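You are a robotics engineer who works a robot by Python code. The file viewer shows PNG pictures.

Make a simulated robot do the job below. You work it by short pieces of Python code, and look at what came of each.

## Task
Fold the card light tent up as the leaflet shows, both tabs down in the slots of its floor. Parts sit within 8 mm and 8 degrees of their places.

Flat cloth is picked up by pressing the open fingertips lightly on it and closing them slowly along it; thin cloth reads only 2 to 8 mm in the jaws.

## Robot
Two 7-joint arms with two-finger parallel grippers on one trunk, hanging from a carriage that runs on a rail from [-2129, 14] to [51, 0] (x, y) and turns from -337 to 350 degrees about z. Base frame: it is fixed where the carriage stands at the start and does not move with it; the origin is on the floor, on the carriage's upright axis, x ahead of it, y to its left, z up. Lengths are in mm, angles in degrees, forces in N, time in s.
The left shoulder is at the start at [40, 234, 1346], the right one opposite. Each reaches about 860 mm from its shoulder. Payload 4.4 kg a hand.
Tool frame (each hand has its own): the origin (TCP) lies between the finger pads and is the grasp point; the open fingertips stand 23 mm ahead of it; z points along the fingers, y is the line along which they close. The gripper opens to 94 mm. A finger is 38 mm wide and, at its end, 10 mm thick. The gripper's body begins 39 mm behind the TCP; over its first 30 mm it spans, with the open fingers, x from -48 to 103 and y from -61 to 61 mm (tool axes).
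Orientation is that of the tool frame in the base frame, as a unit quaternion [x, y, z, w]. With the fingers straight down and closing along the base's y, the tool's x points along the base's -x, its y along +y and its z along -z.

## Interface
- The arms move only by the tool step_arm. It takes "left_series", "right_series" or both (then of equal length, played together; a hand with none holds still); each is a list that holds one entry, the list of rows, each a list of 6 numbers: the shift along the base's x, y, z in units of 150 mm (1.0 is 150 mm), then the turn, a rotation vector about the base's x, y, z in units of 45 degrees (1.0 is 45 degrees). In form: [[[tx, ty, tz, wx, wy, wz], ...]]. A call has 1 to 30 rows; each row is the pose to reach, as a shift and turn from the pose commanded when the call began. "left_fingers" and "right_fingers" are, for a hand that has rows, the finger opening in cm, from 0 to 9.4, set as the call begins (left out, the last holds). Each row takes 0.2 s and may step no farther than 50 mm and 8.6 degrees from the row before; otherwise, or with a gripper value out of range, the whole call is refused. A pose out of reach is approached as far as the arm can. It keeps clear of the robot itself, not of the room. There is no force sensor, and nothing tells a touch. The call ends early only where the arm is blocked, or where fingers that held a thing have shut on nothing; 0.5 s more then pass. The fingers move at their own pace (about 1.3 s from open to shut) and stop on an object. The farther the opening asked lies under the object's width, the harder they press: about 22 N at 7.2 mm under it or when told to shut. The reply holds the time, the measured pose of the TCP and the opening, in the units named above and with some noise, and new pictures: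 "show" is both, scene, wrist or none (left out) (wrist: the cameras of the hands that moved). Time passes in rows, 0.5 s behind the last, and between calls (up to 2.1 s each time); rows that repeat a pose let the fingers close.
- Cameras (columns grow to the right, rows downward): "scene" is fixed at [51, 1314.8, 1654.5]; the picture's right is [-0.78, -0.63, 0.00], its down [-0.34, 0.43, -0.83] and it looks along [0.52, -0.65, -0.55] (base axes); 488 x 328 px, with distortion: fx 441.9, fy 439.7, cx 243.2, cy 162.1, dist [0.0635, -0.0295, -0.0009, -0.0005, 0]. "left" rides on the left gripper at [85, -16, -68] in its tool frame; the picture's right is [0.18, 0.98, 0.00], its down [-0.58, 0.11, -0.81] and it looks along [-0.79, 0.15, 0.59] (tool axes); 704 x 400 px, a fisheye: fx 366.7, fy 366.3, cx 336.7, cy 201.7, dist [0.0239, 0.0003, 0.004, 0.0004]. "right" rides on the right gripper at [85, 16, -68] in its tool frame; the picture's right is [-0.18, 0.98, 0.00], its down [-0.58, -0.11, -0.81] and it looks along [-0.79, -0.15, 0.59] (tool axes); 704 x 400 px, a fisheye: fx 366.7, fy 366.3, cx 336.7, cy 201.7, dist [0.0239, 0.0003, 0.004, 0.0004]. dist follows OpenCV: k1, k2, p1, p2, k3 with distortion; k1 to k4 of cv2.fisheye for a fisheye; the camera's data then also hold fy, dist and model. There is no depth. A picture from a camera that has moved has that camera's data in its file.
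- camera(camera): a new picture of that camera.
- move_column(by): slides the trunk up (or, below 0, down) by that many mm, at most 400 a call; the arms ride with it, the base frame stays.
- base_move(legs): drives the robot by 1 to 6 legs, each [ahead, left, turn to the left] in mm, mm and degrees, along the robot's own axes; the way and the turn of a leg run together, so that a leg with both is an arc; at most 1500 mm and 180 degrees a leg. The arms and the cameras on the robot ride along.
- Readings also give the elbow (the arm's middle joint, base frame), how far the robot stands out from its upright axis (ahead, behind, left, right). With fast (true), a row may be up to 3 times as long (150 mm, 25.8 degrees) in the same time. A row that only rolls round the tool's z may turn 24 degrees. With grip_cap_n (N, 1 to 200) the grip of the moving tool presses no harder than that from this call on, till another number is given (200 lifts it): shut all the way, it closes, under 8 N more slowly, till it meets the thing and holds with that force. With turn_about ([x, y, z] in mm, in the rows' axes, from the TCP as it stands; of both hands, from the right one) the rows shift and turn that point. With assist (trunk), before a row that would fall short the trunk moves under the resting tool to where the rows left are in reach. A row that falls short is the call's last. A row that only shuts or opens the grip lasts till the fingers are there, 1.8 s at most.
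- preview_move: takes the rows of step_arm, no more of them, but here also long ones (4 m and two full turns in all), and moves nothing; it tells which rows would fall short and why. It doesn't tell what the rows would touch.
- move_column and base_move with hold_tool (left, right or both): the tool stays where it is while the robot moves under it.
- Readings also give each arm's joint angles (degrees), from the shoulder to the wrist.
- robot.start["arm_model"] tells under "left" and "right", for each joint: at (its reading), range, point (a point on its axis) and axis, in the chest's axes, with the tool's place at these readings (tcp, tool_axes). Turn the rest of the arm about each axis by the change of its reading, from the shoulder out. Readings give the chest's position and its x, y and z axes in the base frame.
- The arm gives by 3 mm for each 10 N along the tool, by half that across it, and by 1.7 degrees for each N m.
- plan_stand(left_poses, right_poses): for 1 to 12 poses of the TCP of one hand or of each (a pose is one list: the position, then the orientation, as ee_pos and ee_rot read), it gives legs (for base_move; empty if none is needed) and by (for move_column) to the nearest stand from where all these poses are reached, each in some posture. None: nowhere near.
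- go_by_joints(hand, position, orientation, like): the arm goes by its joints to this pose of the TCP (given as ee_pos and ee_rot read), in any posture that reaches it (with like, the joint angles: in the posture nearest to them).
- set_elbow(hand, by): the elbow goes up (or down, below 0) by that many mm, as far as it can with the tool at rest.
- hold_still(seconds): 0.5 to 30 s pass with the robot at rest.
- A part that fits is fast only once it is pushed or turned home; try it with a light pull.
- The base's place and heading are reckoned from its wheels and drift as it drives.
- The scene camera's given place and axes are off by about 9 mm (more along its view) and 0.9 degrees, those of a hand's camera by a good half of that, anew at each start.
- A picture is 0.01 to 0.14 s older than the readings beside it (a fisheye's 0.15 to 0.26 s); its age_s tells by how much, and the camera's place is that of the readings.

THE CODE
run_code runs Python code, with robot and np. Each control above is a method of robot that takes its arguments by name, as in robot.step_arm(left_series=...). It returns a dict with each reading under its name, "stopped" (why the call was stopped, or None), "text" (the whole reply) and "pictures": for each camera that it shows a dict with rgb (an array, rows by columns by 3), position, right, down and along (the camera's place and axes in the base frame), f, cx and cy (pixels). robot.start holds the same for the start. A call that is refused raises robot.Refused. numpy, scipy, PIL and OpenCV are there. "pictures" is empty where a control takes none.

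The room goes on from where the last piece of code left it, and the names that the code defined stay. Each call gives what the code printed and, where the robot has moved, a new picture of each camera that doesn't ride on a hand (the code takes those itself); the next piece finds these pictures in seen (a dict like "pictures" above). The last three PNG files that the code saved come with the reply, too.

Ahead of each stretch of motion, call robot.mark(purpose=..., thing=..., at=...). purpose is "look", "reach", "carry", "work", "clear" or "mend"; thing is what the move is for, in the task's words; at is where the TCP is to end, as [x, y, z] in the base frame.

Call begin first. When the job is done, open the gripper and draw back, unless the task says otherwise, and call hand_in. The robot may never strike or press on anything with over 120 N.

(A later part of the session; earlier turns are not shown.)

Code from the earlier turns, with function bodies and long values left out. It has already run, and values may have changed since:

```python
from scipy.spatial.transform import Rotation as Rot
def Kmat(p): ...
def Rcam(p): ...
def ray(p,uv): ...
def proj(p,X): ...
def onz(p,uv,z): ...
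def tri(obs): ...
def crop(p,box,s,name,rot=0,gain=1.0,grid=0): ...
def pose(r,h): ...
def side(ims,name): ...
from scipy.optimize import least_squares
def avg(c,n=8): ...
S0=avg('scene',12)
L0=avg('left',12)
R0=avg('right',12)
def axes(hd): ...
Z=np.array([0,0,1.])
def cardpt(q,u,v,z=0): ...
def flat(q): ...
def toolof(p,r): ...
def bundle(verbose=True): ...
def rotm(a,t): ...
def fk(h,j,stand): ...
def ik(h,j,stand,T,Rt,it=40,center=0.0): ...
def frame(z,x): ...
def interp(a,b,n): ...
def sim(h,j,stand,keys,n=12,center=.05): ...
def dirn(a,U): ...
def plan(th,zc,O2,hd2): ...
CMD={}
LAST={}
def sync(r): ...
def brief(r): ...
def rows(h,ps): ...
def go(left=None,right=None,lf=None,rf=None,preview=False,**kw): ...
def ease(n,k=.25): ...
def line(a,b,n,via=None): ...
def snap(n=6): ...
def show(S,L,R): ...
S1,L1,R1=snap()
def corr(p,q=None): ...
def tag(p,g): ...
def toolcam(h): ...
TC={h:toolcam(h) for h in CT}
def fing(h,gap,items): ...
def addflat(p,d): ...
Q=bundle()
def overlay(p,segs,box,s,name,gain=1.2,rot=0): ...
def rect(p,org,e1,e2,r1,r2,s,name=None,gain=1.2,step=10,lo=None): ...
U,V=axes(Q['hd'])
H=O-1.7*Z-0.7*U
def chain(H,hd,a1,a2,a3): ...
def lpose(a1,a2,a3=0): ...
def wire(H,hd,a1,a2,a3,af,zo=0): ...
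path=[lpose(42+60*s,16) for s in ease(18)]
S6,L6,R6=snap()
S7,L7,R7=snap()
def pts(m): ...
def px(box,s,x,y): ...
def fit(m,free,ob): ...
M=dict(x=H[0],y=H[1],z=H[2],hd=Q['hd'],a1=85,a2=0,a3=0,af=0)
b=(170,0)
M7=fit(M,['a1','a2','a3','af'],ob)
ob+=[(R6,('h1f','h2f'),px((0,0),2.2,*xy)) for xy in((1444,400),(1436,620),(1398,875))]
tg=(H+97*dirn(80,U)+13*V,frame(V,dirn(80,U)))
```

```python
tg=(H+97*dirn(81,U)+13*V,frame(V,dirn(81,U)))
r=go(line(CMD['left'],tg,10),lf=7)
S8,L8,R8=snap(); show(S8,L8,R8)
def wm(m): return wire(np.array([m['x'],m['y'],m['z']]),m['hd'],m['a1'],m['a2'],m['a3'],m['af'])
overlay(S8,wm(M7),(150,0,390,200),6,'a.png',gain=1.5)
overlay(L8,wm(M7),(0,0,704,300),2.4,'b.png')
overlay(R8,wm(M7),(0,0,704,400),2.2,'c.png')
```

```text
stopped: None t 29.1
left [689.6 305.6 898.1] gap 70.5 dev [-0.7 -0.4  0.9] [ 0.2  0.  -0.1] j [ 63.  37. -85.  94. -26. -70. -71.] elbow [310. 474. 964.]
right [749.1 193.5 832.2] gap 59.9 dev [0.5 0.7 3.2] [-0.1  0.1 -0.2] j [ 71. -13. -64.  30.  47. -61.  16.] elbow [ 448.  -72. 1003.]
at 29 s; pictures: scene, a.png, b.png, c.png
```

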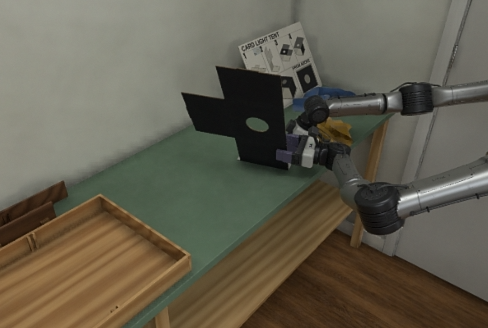

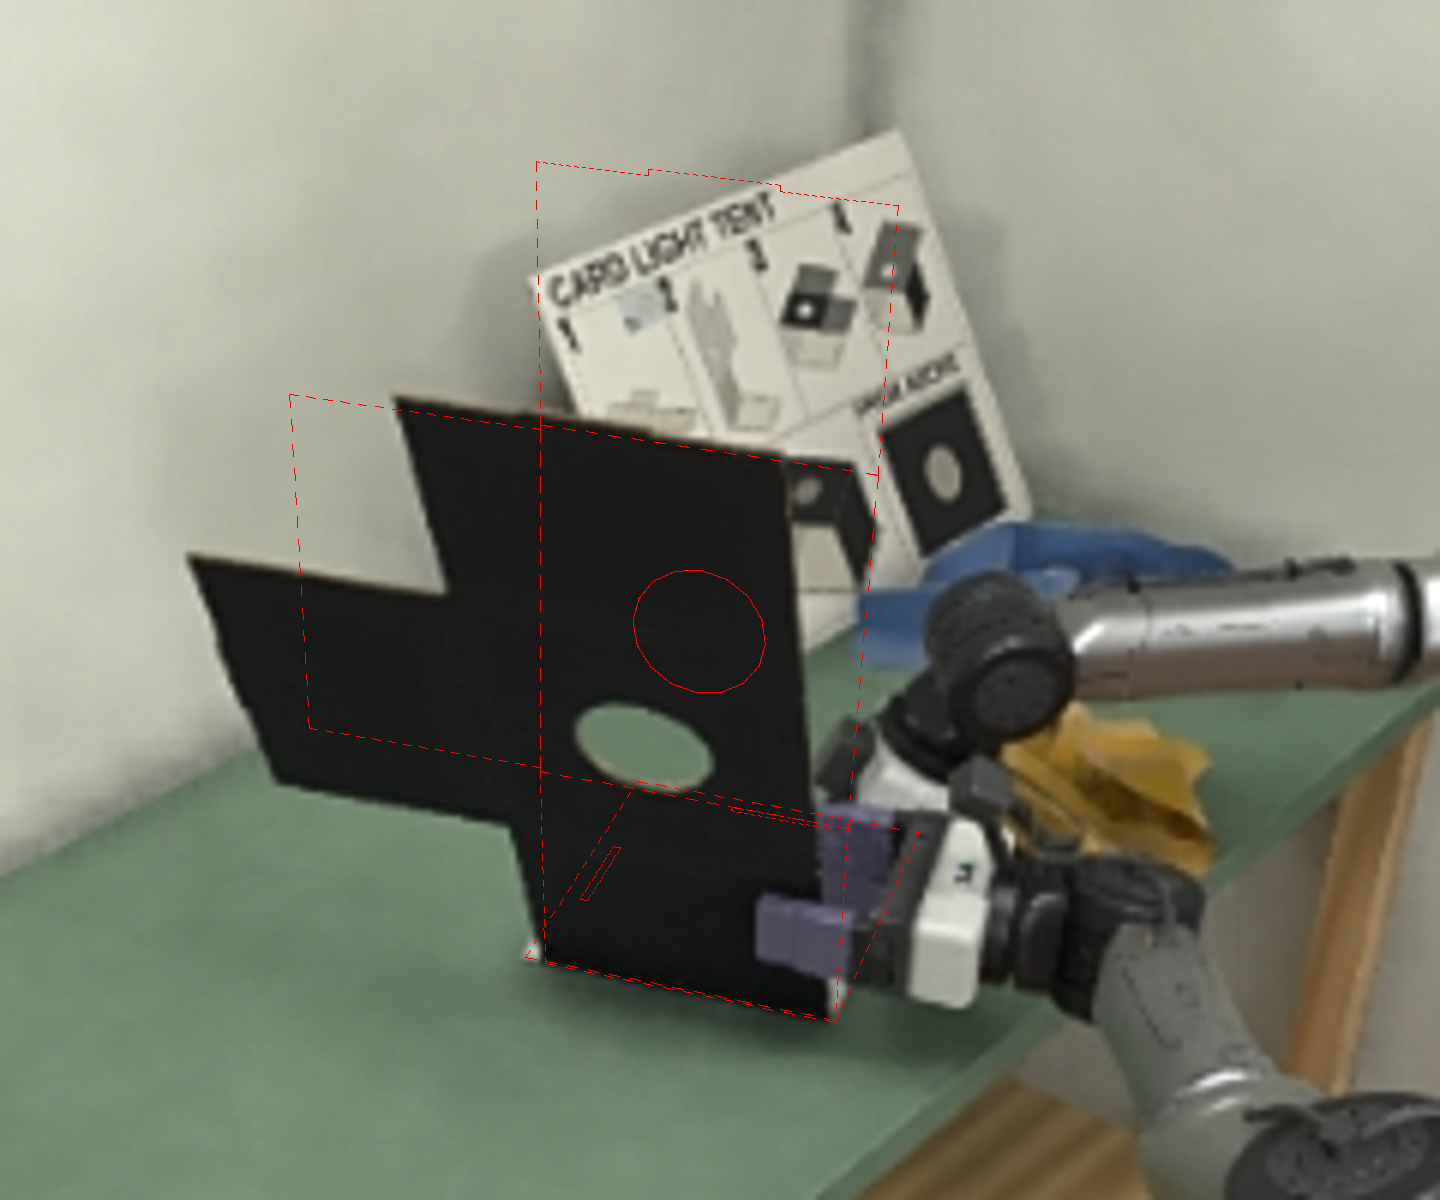

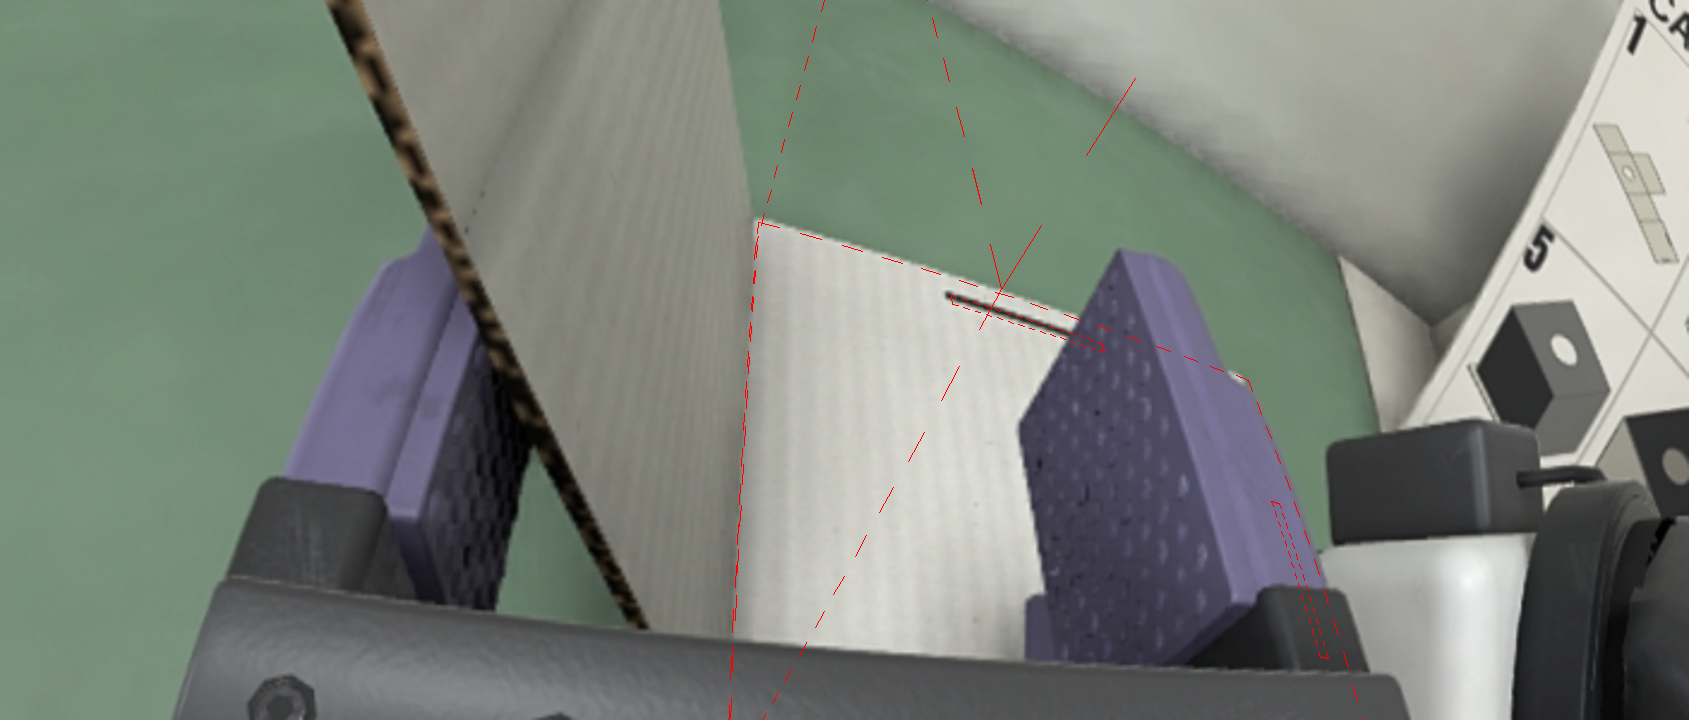

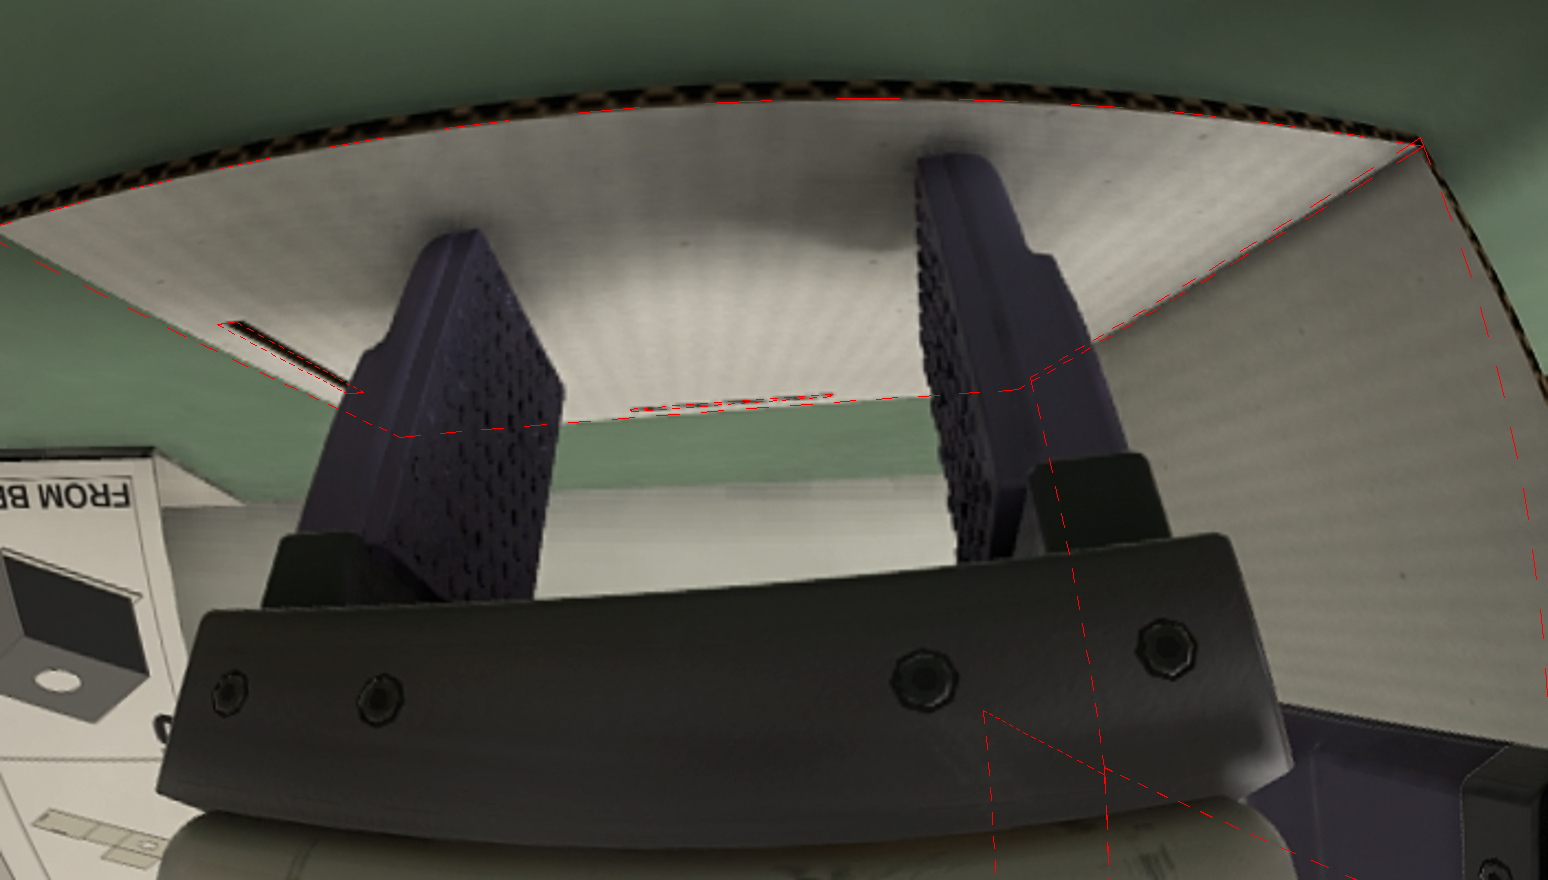

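```python
b=(150,0)
ob=[(S8,k,px(b,6,*xy)) for k,xy in dict(eb=(390,394),ef=(786,452),fb=(185,552),fa=(275,783),fb0=(445,594),fa0=(509,827),hole=(644,748)).items()]
ob+=[(R8,('h1f','h2f'),px((0,0),2.2,*xy)) for xy in((1545,388),(1490,268))]
ob+=[(L8,('h1f','h2f'),px((0,0),2.4,*xy)) for xy in((640,625),(512,372))]
ob+=[(L8,('h2f','h3f'),px((0,0),2.4,*xy)) for xy in((345,3),)]
M8=fit(M,['a1','a2','a3','af'],ob)
for p,n,z0 in((L7,'a.png',250),(L8,'b.png',97)):
    rect(p,H,-U,-Z,(-110,30),(-z0-80,-z0+60),7,n,gain=1.8)
```

```text
a1=65.8±0.0, a2=-2.3±0.3, a3=-0.9±0.8, af=-1.3±0.6 | res [1.1, 0.3, 0.5, 0.3, 0.5, 0.3, 0.7, 0.2, 1.1, -0.1, 0.7, -0.5, 0.7, -0.4, 0.8, 0.0, 1.0, 0.0, 0.2, 0.0, -0.6, 0.0, 0.4, 0.0]
at 29 s; pictures: a.png, b.png
```

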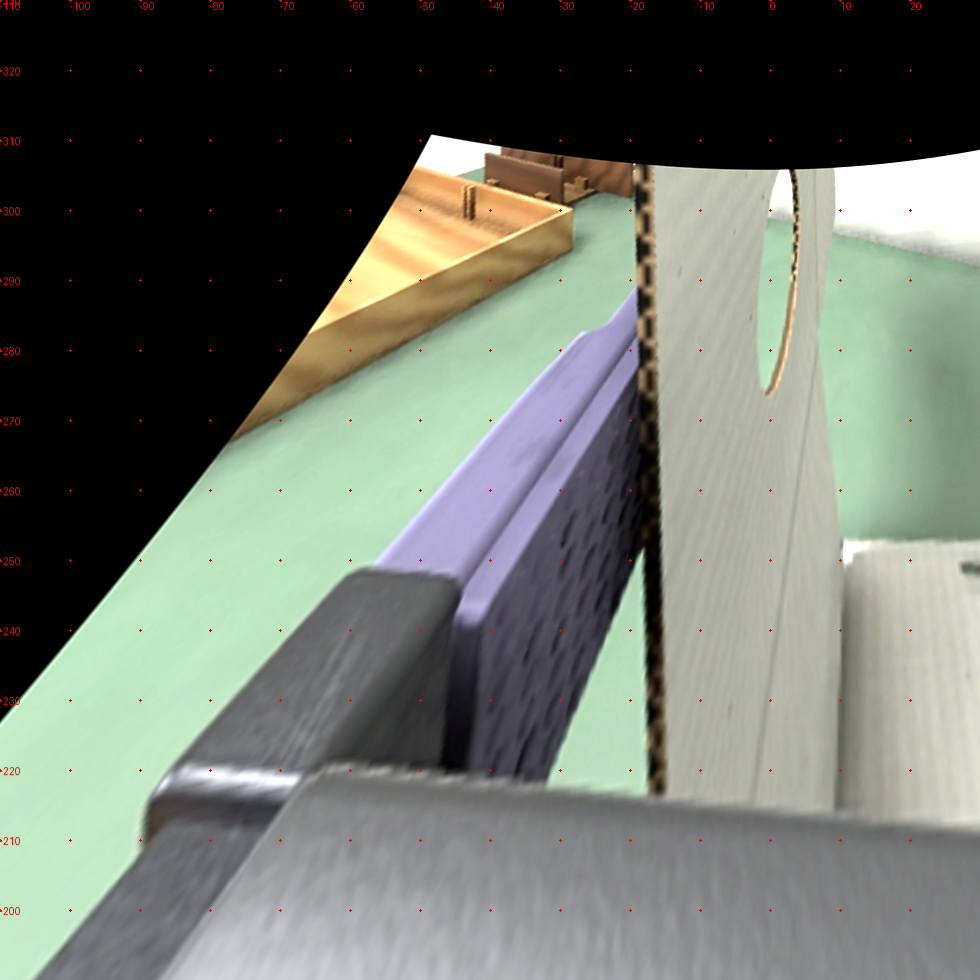

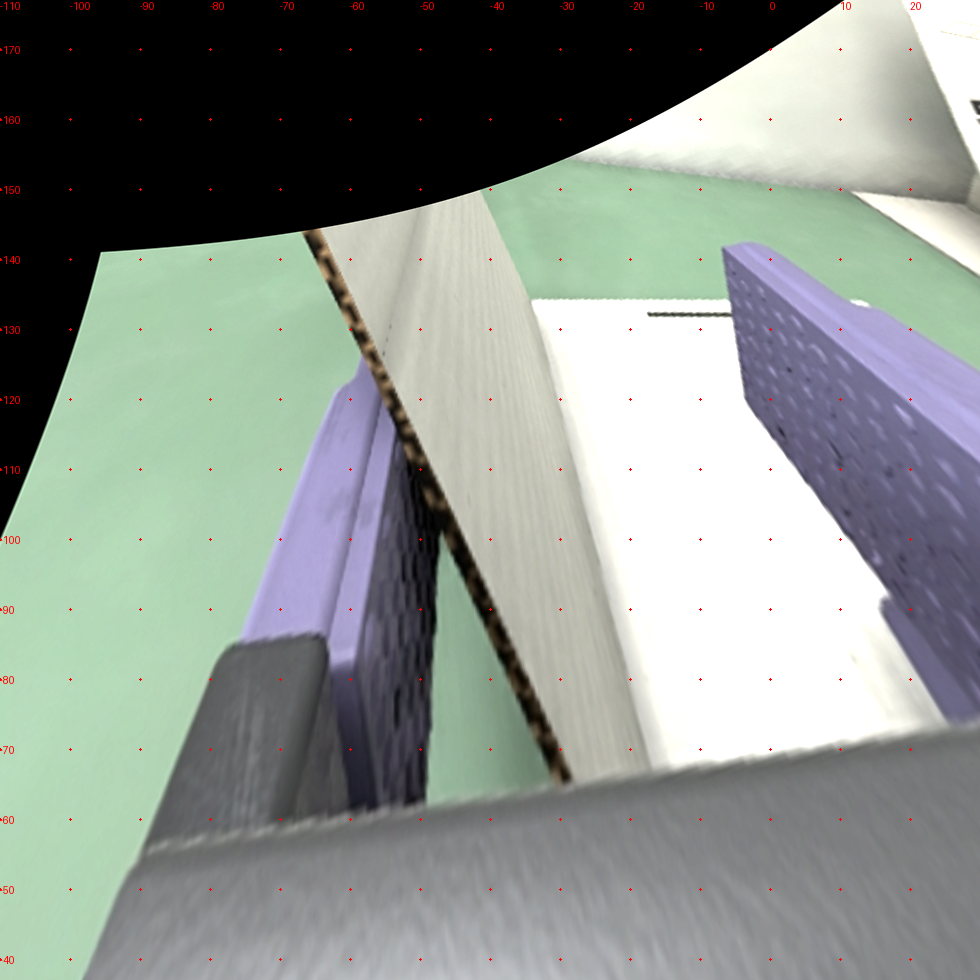

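```python
r=go([CMD['left']],lf=0)
def lw(H,hd,a1):
    U,V=axes(hd); return H+97*dirn(a1,U)+13*V,frame(V,dirn(a1,U))
def rw(H,hd,a1,a2,a3,v=18,rr=57):
    h2,h3,d,U,V=chain(H,hd,a1,a2,a3); return h3+rr*d+v*V,frame(V,-d)
hd=Q['hd']
rp=line(CMD['right'],rw(H,hd,128,3.5,0,v=-45),18,via=[H-135*U-20*V+120*Z,H-230*U-90*V+220*Z])
lp=[CMD['left']]*8+[lw(H,hd,81+47*s) for s in ease(14)]
pv=go(lp,rp,preview=True)
if 'every row' in pv['text']:
    robot.mark(purpose='work',thing='card light tent: crease the first wall (left hand); right hand goes to the side wall',at=lp[-1][0].tolist())
    r=go(lp,rp)
    S9,L9,R9=snap()
    M9=dict(M,a1=128,a2=3.5,a3=0)
    overlay(S9,wm(M9),(190,0,430,200),6,'a.png',gain=1.5)
    overlay(L9,wm(M9),(0,0,704,300),2.4,'b.png')
    overlay(R9,wm(M9),(0,0,704,300),2.4,'c.png')
```

```text
stopped: None t 30.7
left [688.8 306.6 898.7] gap 2.1 dev [-1.5  0.6  1.5] [ 0.2 -0.2 -0.1] j [ 63.  37. -85.  94. -26. -71. -71.] elbow [308. 476. 963.]
right [749.1 193.5 832.2] gap 59.9 dev [0.5 0.7 3.2] [-0.1  0.1 -0.2] j [ 71. -13. -64.  30.  47. -61.  16.] elbow [ 448.  -72. 1003.]
every row is in reach
stopped: None t 35.5
left [715.3 235.3 877.8] gap 2.3 dev [-1.2 -0.6 -0. ] [ 0.6  0.2 -0.1] j [  71.   25. -100.   85.  -20.  -77. -110.] elbow [366. 414. 986.]
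right [ 729.9   35.  1101.6] gap 59.9 dev [-0.   0.9  1.3] [-0.  -0.1 -0. ] j [ 54.  13. -39. 100.  -4. -56.  81.] elbow [ 441. -248.  910.]
at 36 s; pictures: scene, a.png, b.png, c.png
```

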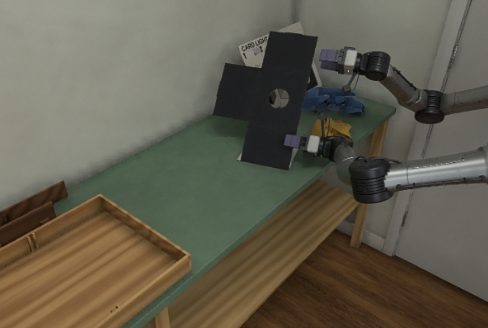

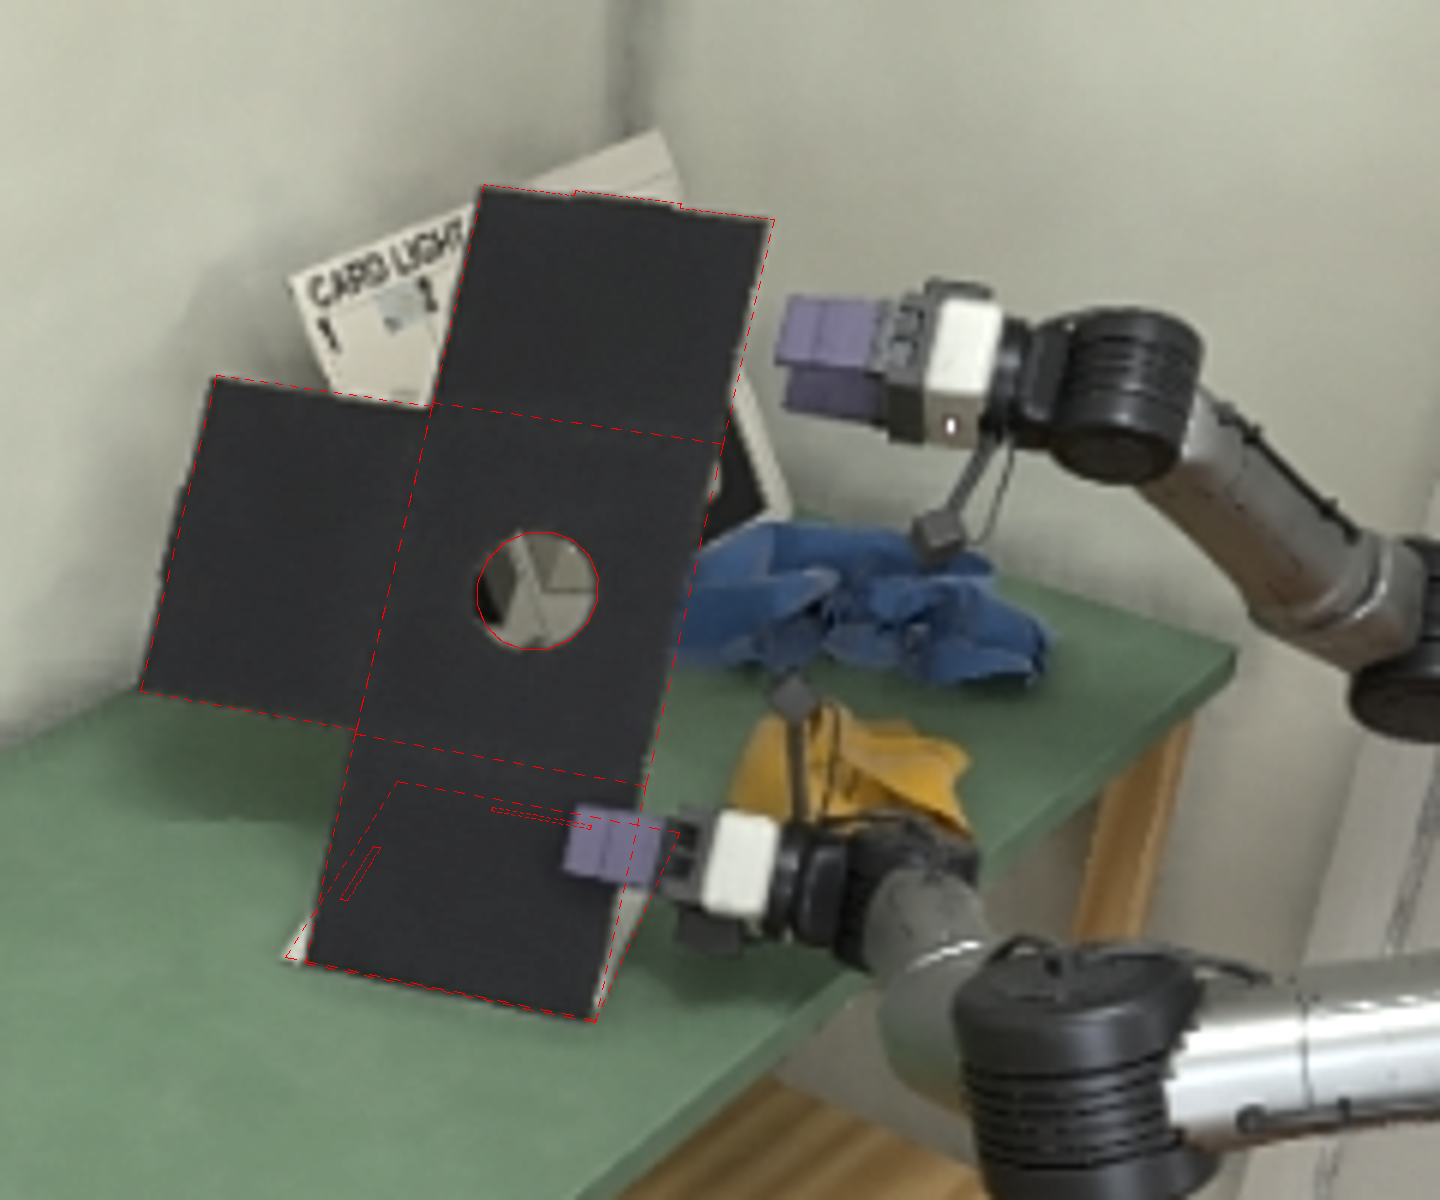

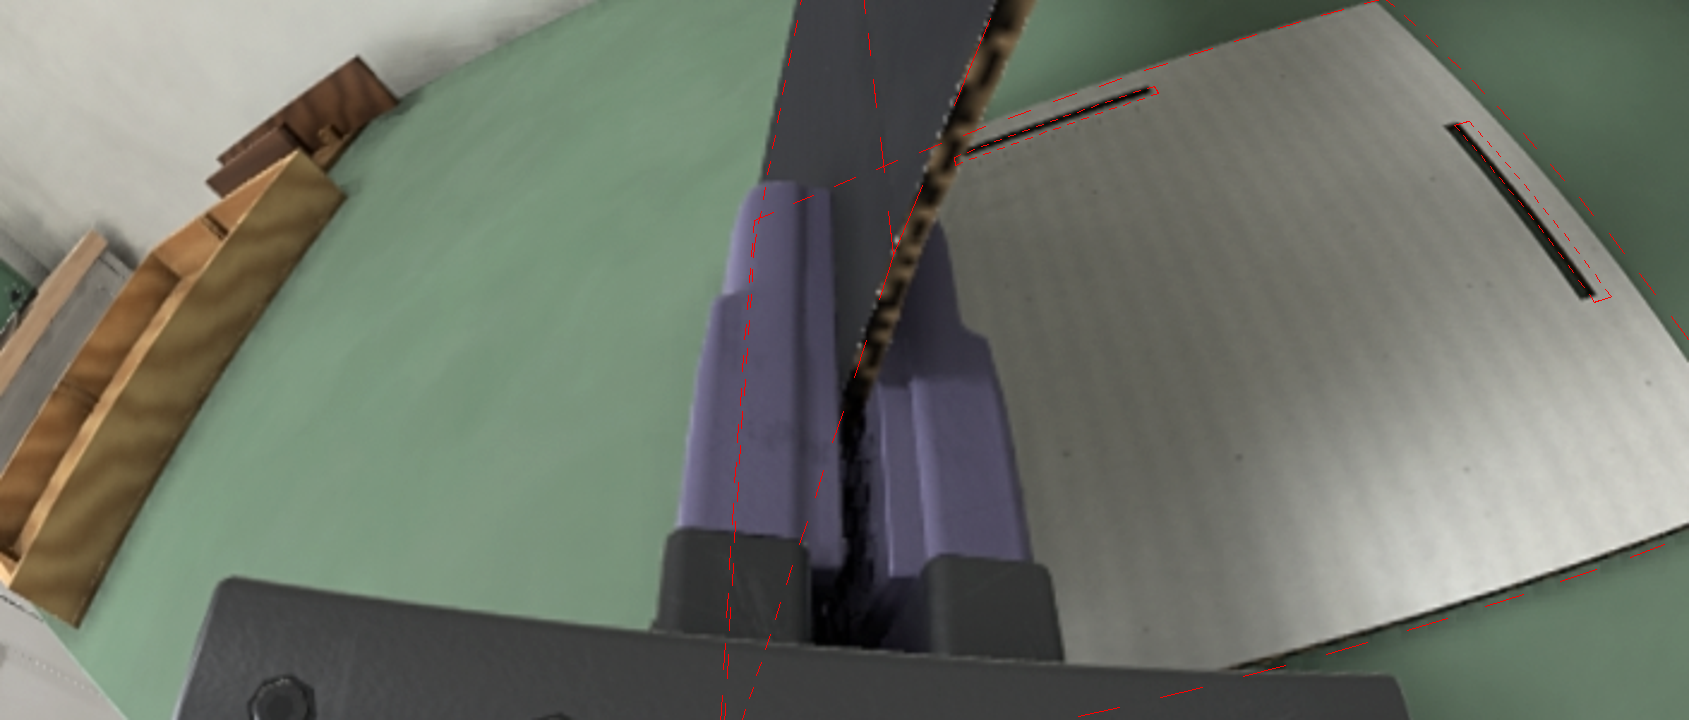

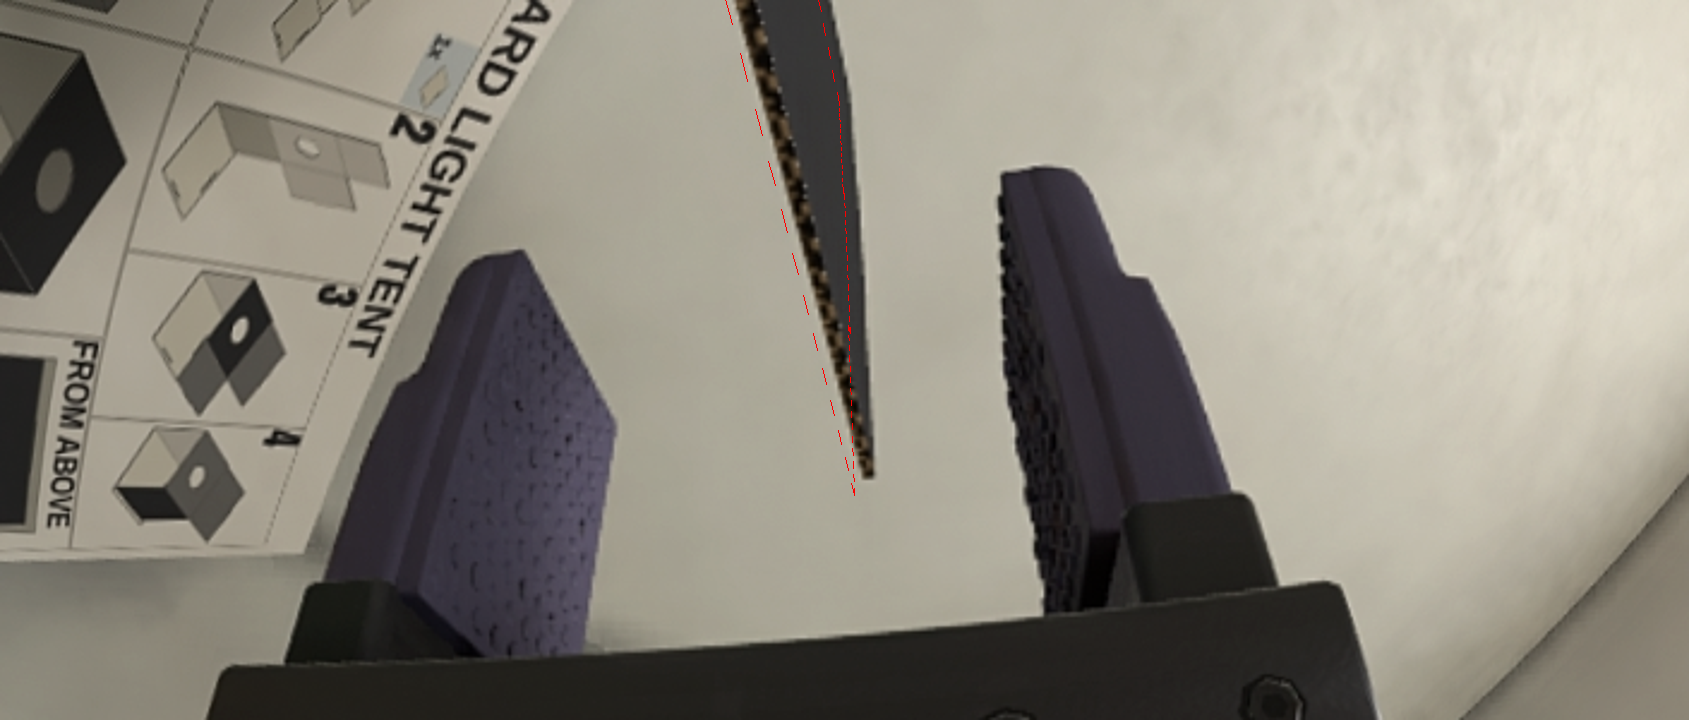

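```python
b=(190,0);z=(0,0)
ob=[(S9,k,px(b,6,*xy)) for k,xy in dict(eb=(479,185),ef=(771,219),fb=(211,376),fa=(137,689),fb0=(429,407),fa0=(353,729),hole=(534,591)).items()]
ob+=[(L9,k,px(z,2.4,*xy)) for k,xy in dict(sB2=(1151,89),sE2=(1451,125),sE1=(1590,297),fbk=(1376,1)).items()]
ob+=[(L9,('h2f','h3f'),px(z,2.4,1014,3)),(L9,('h1f','h2f'),px(z,2.4,866,375))]
ob+=[(R9,'ef',px(z,2.4,869,478)),(R9,('h3f','ef'),px(z,2.4,812,260)),(R9,('h2f','h3f'),px(z,2.4,745,3))]
M9=fit(M9,['x','y','z','hd','a1','a2','a3'],ob)
H9=np.array([M9['x'],M9['y'],M9['z']]);print((H9-H)@U,(H9-H)@V,(H9-H)@Z)
def inhand(p,uvs):
    pc=corr(TC[p['name']]);d=ray(pc,uvs);return pc['position']+d*(-pc['position'][1]/d[:,1])[:,None]
print(inhand(L9,[px(z,2.4,1014,3),px(z,2.4,866,375)]),inhand(L6,[px(z,2.4,1008,3),px(z,2.4,868,385)]))
Z0=np.array([0,0,803.]);ex=np.array([1.,0,0]);ey=np.array([0,1.,0])
rect(R0,Z0,ex,ey,(600,840),(-160,140),2.5,'/tmp/1.jpg',step=20);rect(R1,Z0,ex,ey,(600,840),(-160,140),2.5,'/tmp/2.jpg',step=20);rect(L0,Z0,ex,ey,(600,840),(-160,140),2.5,'/tmp/3.jpg',step=20)
side(['/tmp/1.jpg','/tmp/2.jpg','/tmp/3.jpg'],'a.png')
crop(S0,(305,110,360,158),16,'b.png',grid=10,gain=1.3)
crop(R1,(150,0,480,130),4,'c.png',grid=20,gain=1.3)
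```

```text
x=685.7±0.5, y=290.1±0.5, z=800.0±0.2, hd=20.4±0.2, a1=129.2±0.2, a2=1.2±0.2, a3=0.2±0.2 | res [-0.1, 0.0, -0.4, 0.2, 0.1, 0.1, -0.0, 0.9, -0.4, 0.3, -0.2, 0.7, -0.3, 0.5, -0.3, 0.7, 0.3, -0.6, -0.4, 0.2, 0.6, -0.7, 0.5, 0.0, -0.6, 0.0, -0.2, 0.3, 0.3, 0.0, -0.2, 0.0]
1.8323630498086787 3.0886399566221034 -1.427756402150635
[[ 59.6   0.  -14.1]
 [ 21.4   0.  -10.6]] [[ 59.1   0.  -12.9]
 [ 21.8   0.  -12.2]]
at 36 s; pictures: a.png, b.png, c.png
```

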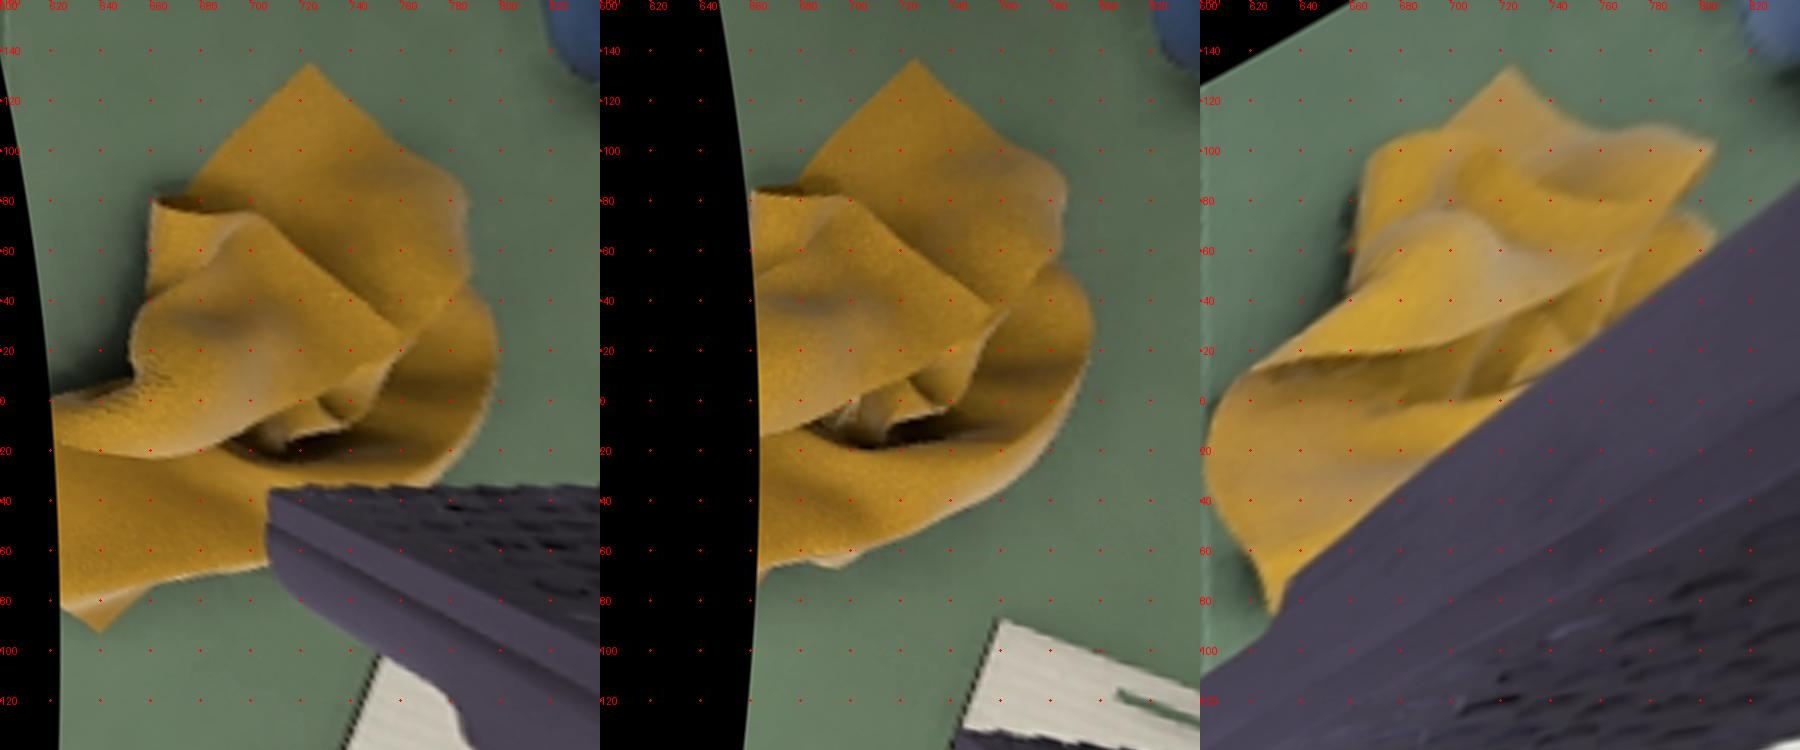

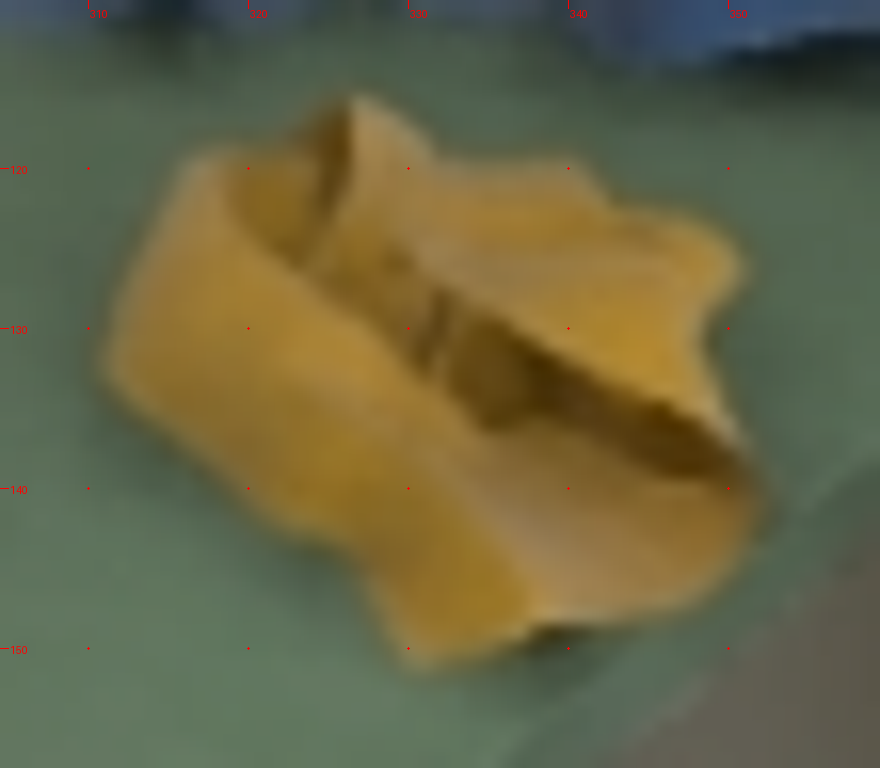

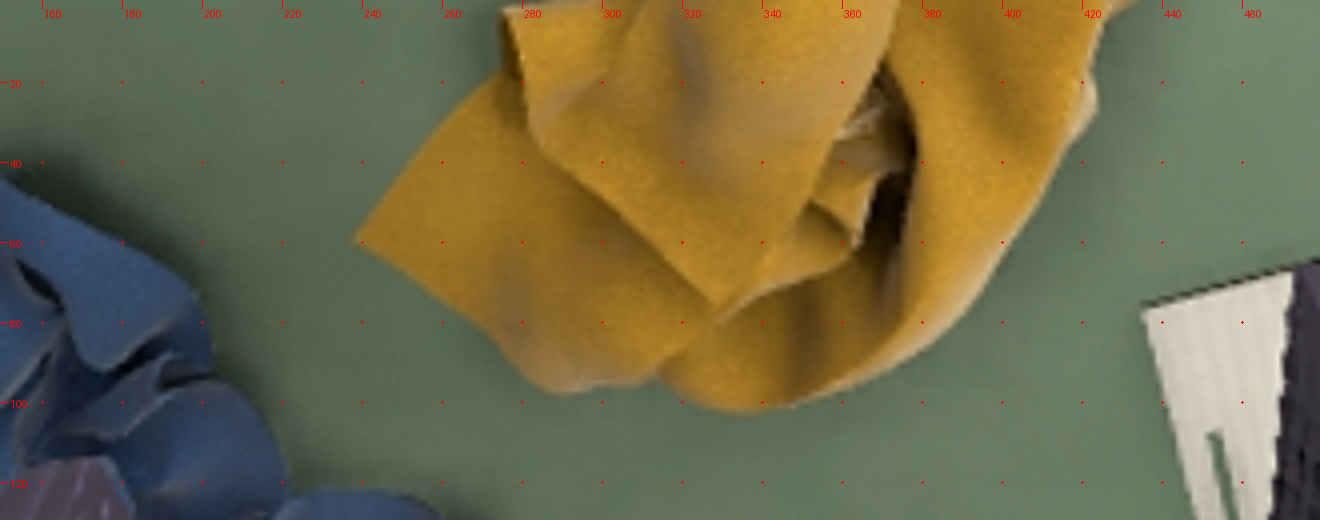

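```python
stand=(48,-.6,1106,8.0)
for hd2,H2 in((-10,np.array([700,400,801.2])),(0,np.array([685,390,801.2])),(-20,np.array([715,385,801.2]))):
    print(hd2)
    ks=[('in',(H9,20.4,129.2,1.2,0)),('mid',((H9+H2)/2,(20.4+hd2)/2,98,50,0)),('h2',(H2,hd2,68,126,0)),('up',(H2,hd2,84,90,50)),('h3',(H2,hd2,90,86,129)),('slot',(H2,hd2,90,90,90))]
    jr=sim('right',LAST['right_joint angles'],stand,[(n,rw(*k)) for n,k in ks],center=.02)
    jl=sim('left',LAST['left_joint angles'],stand,[(n,lw(*k[:3])) for n,k in ks]+[('turn',lw(np.array([751,391,801]),-45,90))],center=.02)
```

```text
-10
right in         [ 60.   8. -40.  83.  -4. -47.  81.] err 0,0 worst 0 elbow [ 457. -215.  939.] wrist [ 639.    4. 1100.]
right mid        [ 50.  -7. -35.  86. -34. -61. 102.] err 0,0 worst 0 elbow [ 407. -120.  888.] wrist [ 571.   96. 1071.]
right h2         [ 34. -21. -37.  66. -72. -60. 171.] err 26,6 worst 32 elbow [307. -46. 835.] wrist [513. 203. 889.]
right up         [ 28. -21. -28.  87. -59. -54. 171.] err 49,13 worst 61 elbow [282. -53. 815.] wrist [506. 138. 956.]
right h3         [ 51. -23. -54.  47. 120.  72. 121.] err 0,0 worst 137 elbow [364. -22. 907.] wrist [529. 261. 903.]
right slot       [ 47. -17. -57.  56. 122.  74.  85.] err 0,0 worst 0 elbow [366. -59. 877.] wrist [523. 228. 879.]
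left in         [  71.   25.  -98.   84.  -21.  -76. -111.] err 0,0 worst 0 elbow [364. 413. 984.] wrist [567. 181. 875.]
left mid        [ 66.  43. -88.  90. -31. -48. -79.] err 0,0 worst 0 elbow [292. 504. 987.] wrist [546. 318. 897.]
left h2         [ 47.  45. -52.  75. -72.  -5. -25.] err 0,0 worst 0 elbow [238. 511. 925.] wrist [560. 462. 891.]
left up         [ 56.  48. -70.  80. -60. -15. -44.] err 0,0 worst 0 elbow [248. 526. 963.] wrist [555. 436. 898.]
left h3         [ 58.  48. -74.  82. -57. -18. -51.] err 0,0 worst 0 elbow [251. 528. 970.] wrist [553. 426. 898.]
left slot       [ 58.  48. -73.  82. -57. -17. -52.] err 0,0 worst 0 elbow [250. 527. 969.] wrist [553. 426. 898.]
left turn       [  80.   32. -116.   41. -138.  -52.   56.] err 0,0 worst 0 elbow [ 351.  457. 1035.] wrist [646. 496. 898.]
0
right in         [ 60.   8. -40.  83.  -4. -47.  81.] err 0,0 worst 0 elbow [ 457. -215.  939.] wrist [ 639.    4. 1100.]
right mid        [ 51.  -6. -34.  85. -28. -56. 100.] err 0,0 worst 0 elbow [ 414. -131.  892.] wrist [ 586.   82. 1071.]
right h2         [ 32. -20. -30.  69. -67. -45. 165.] err 22,5 worst 27 elbow [303. -56. 826.] wrist [534. 167. 887.]
right up         [ 28. -20. -22.  85. -48. -41. 165.] err 38,10 worst 48 elbow [289. -62. 814.] wrist [537. 107. 944.]
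right h3         [ 42. -22. -39.  56. 110.  54. 111.] err 0,0 worst 107 elbow [342. -34. 872.] wrist [541. 223. 903.]
right slot       [ 40. -16. -43.  61. 114.  55.  77.] err 0,0 worst 0 elbow [345. -70. 849.] wrist [541. 190. 879.]
left in         [  71.   25.  -98.   84.  -21.  -76. -111.] err 0,0 worst 0 elbow [364. 413. 984.] wrist [567. 181. 875.]
left mid        [ 66.  42. -88.  92. -28. -56. -81.] err 0,0 worst 0 elbow [296. 498. 984.] wrist [541. 300. 897.]
left h2         [ 56.  51. -73.  85. -43. -28. -42.] err 0,0 worst 0 elbow [237. 535. 968.] wrist [536. 426. 891.]
left up         [ 61.  50. -80.  88. -40. -33. -59.] err 0,0 worst 0 elbow [249. 534. 982.] wrist [536. 400. 898.]
left h3         [ 62.  49. -82.  89. -39. -34. -66.] err 0,0 worst 0 elbow [254. 532. 984.] wrist [536. 390. 898.]
left slot       [ 61.  49. -81.  89. -38. -34. -66.] err 0,0 worst 0 elbow [253. 531. 981.] wrist [536. 390. 898.]
left turn       [  80.   32. -116.   41. -138.  -52.   55.] err 0,0 worst 0 elbow [ 351.  457. 1035.] wrist [646. 496. 898.]
-20
right in         [ 60.   8. -40.  83.  -4. -47.  81.] err 0,0 worst 0 elbow [ 457. -215.  939.] wrist [ 639.    4. 1100.]
right mid        [ 49.  -8. -36.  88. -39. -66. 103.] err 0,0 worst 0 elbow [ 402. -117.  882.] wrist [ 557.  100. 1071.]
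right h2         [ 32. -21. -39.  72. -72. -71. 166.] err 43,9 worst 53 elbow [300. -49. 828.] wrist [493. 204. 903.]
right up         [ 26. -21. -30.  94. -62. -64. 166.] err 71,18 worst 89 elbow [271. -57. 807.] wrist [480. 132. 973.]
right h3         [ 58. -23. -70.  42. 136.  88. 127.] err 0,0 worst 162 elbow [381. -15. 937.] wrist [523. 277. 903.]
right slot       [ 54. -16. -72.  53. 135.  92.  91.] err 0,0 worst 0 elbow [388. -55. 906.] wrist [511. 246. 879.]
left in         [  71.   25.  -98.   84.  -21.  -76. -111.] err 0,0 worst 0 elbow [364. 413. 984.] wrist [567. 181. 875.]
left mid        [ 66.  42. -88.  89. -34. -42. -76.] err 0,0 worst 0 elbow [293. 503. 987.] wrist [551. 324. 897.]
left h2         [ 41.  32. -27.  67. -66.  20. -49.] err 0,0 worst 0 elbow [261. 454. 878.] wrist [587. 470. 891.]
left up         [ 40.  34. -31.  73. -73.  15. -55.] err 0,0 worst 0 elbow [252. 462. 878.] wrist [578. 446. 898.]
left h3         [ 40.  35. -34.  75. -76.  13. -57.] err 0,0 worst 0 elbow [250. 465. 880.] wrist [575. 436. 898.]
left slot       [ 40.  35. -34.  75. -75.  13. -57.] err 0,0 worst 0 elbow [250. 466. 881.] wrist [575. 436. 898.]
left turn       [ 53.  23. -23.  41. -59.  57. -89.] err 0,0 worst 0 elbow [330. 414. 921.] wrist [646. 496. 898.]
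at 36 s; pictures: none, as the robot has not moved
```

```python
H2=np.array([675,372,H[2]]);hd2=0
ks=[('in',(H2,hd2,129,1.2,0)),('mid',(H2,hd2,98,55,0)),('h2',(H2,hd2,68,126,0)),('up',(H2,hd2,84,90,50)),('h3',(H2,hd2,90,86,129)),('slot',(H2,hd2,90,90,90))]
pre=rw(H2,hd2,129,1.2,0,v=-45)
for j0 in ([54,0,-45,90,140,70,-80],[65,0,-65,90,140,70,-80],[75,0,-80,90,140,70,-80]):
    j,e,a,ps=ik('right',j0,stand,*pre);print(np.round(j),e,a,ps[3])
    sim('right',j,stand,[(n,rw(*k)) for n,k in ks],center=.02)
lp=[]
for s in ease(12): lp.append(lw(H+(H2-H)*s+1.5*np.sin(np.pi*s)*Z,hd+(hd2-hd)*s,128))
go(lp,preview=True);
```

```text
[ 52.  -5. -48. 102. 144.  85. -93.] 0.004879932384891383 0.0008173340901440924 [ 415.7 -127.1  896.4]
right in         [ 56.  -6. -44.  90. 146.  76. -90.] err 0,0 worst 0 elbow [ 427. -126.  915.] wrist [ 531.  121. 1103.]
right mid        [ 47.  -9. -40.  89. 138.  69. -68.] err 0,0 worst 0 elbow [ 392. -111.  873.] wrist [ 531.  124. 1052.]
right h2         [ 35. -15. -40.  66. 111.  53.  -1.] err 0,0 worst 0 elbow [325. -78. 828.] wrist [531. 173. 864.]
right up         [ 33. -16. -34.  77. 116.  51.  14.] err 0,0 worst 0 elbow [315. -79. 820.] wrist [531. 146. 917.]
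right h3         [ 37. -22. -35.  63. 108.  51. 106.] err 0,0 worst 0 elbow [320. -39. 849.] wrist [531. 205. 904.]
right slot       [ 35. -16. -39.  68. 112.  53.  72.] err 0,0 worst 0 elbow [325. -77. 829.] wrist [531. 172. 879.]
[ 59.  -0. -56. 102. 150.  90. -85.] 0.017898956845139605 0.0013746264779975377 [ 442.6 -153.6  927.3]
right in         [ 60.  -1. -52.  90. 151.  80. -84.] err 0,0 worst 0 elbow [ 447. -149.  938.] wrist [ 531.  121. 1103.]
right mid        [ 51.  -5. -47.  89. 142.  73. -63.] err 0,0 worst 0 elbow [ 412. -133.  889.] wrist [ 531.  124. 1052.]
right h2         [ 37. -13. -46.  66. 116.  56.   1.] err 0,0 worst 0 elbow [340. -90. 833.] wrist [531. 173. 864.]
right up         [ 35. -13. -38.  77. 120.  54.  17.] err 0,0 worst 0 elbow [329. -94. 824.] wrist [531. 146. 917.]
right h3         [ 37. -23. -34.  63. 107.  51. 105.] err 0,0 worst 0 elbow [319. -37. 849.] wrist [531. 205. 904.]
right slot       [ 35. -16. -39.  68. 112.  52.  72.] err 0,0 worst 0 elbow [323. -75. 828.] wrist [531. 172. 879.]
[ 65.   3. -62. 102. 155.  94. -78.] 0.0028088874350233653 0.0001999987540823615 [ 461.4 -172.1  958.3]
right in         [ 65.   2. -58.  90. 155.  83. -78.] err 0,0 worst 0 elbow [ 462. -166.  962.] wrist [ 531.  121. 1103.]
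right mid        [ 55.  -1. -52.  89. 146.  76. -58.] err 0,0 worst 0 elbow [ 429. -150.  906.] wrist [ 531.  124. 1052.]
right h2         [ 40. -11. -51.  66. 120.  60.   3.] err 0,0 worst 0 elbow [ 353. -100.  840.] wrist [531. 173. 864.]
right up         [ 37. -11. -42.  77. 122.  58.  19.] err 0,0 worst 0 elbow [ 342. -106.  828.] wrist [531. 146. 917.]
right h3         [ 37. -23. -34.  63. 107.  51. 105.] err 0,0 worst 0 elbow [319. -38. 849.] wrist [531. 205. 904.]
right slot       [ 35. -16. -39.  68. 112.  52.  72.] err 0,0 worst 0 elbow [323. -75. 828.] wrist [531. 172. 879.]
every row is in reach
at 36 s; pictures: scene
```

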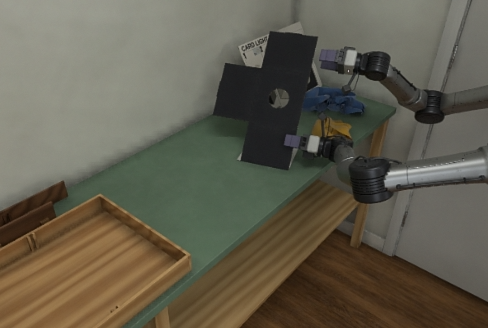

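```python
pre=rw(H2+1.8*ey-1*Z,hd2,129.2,1.2,0,v=-45)
jt=ik('right',[59,0,-56,102,150,90,-85],stand,*pre)[0]; j0=np.array(LAST['right_joint angles'])
hp=np.array([[x,y,23] for x in(-19,19) for y in(-42,42)]+[[103,16,-55],[103,16,-85],[-48,0,-45],[26,61,-40],[26,-61,-40]])
vm=[];zm=[]
for s in np.linspace(0,1,11):
    t,R,_,_=fk('right',j0+(jt-j0)*s,stand);X=t+hp@R.T;vm.append(((X-H9)@V).max());zm.append(X[:,2].min())
print(np.array(vm),np.array(zm))
if max(vm)<-15:
    robot.mark(purpose='reach',thing='card light tent: side wall',at=pre[0].tolist())
    r=robot.go_by_joints(hand='right',position=pre[0].tolist(),orientation=Rot.from_matrix(pre[1]).as_quat().tolist(),like=jt.tolist())
    CMD['right']=pre; brief(r)
```

```text
[ -25.6  -23.7  -44.1  -75.9 -101.4 -114.3 -110.9  -96.1  -81.3  -78.9  -74. ] [1034.7 1031.7 1038.2 1054.7 1080.4 1110.2 1134.7 1142.2 1125.1 1082.1 1032.7]
stopped: None t 39.7
left [715.3 235.4 877.8] gap 2.3 dev [-1.2 -0.5 -0. ] [ 0.6  0.2 -0.1] j [  72.   25. -100.   85.  -20.  -77. -110.] elbow [366. 414. 986.]
right [ 629.7  122.9 1101.8] gap 59.9 dev [-0.3  1.   1.1] [ 0.1 -0.2 -0.2] j [ 59.  -0. -56. 101. 150.  90. -84.] elbow [ 444. -156.  929.]
at 40 s; pictures: scene
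```

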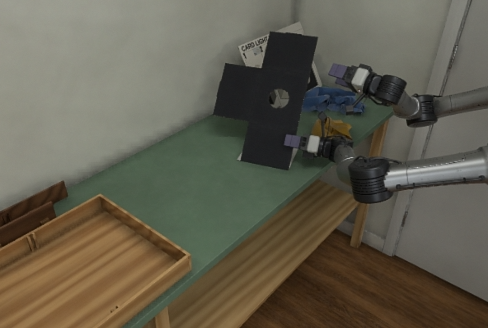

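```python
robot.mark(purpose='carry',thing='card light tent: slide it clear of the cloth',at=lp[-1][0].tolist())
r=go(lp)
S10,L10,R10=snap()
M10=dict(M9,x=H2[0]+3,y=H2[1]+1.8,hd=0)
def ov(S,L,R,m,bx=(170,0,410,200)):
    overlay(S,wm(m),bx,6,'a.png',gain=1.5)
    overlay(L,wm(m),(0,0,704,300),2.4,'b.png')
    overlay(R,wm(m),(0,0,704,300),2.4,'c.png')
ov(S10,L10,R10,M10)
```

```text
stopped: None t 42.6
left [685.8 311.2 878.7] gap 2.3 dev [-2.2 -1.1  0.9] [ 0.1 -0.1 -0. ] j [  74.   43. -104.   93.  -35.  -51.  -97.] elbow [ 301.  510. 1015.]
right [ 630.   121.8 1101.4] gap 59.9 dev [ 0.  -0.1  0.7] [ 0.1 -0.4 -0.2] j [ 59.  -0. -56. 101. 149.  90. -84.] elbow [ 441. -155.  933.]
at 43 s; pictures: scene, a.png, b.png, c.png
```

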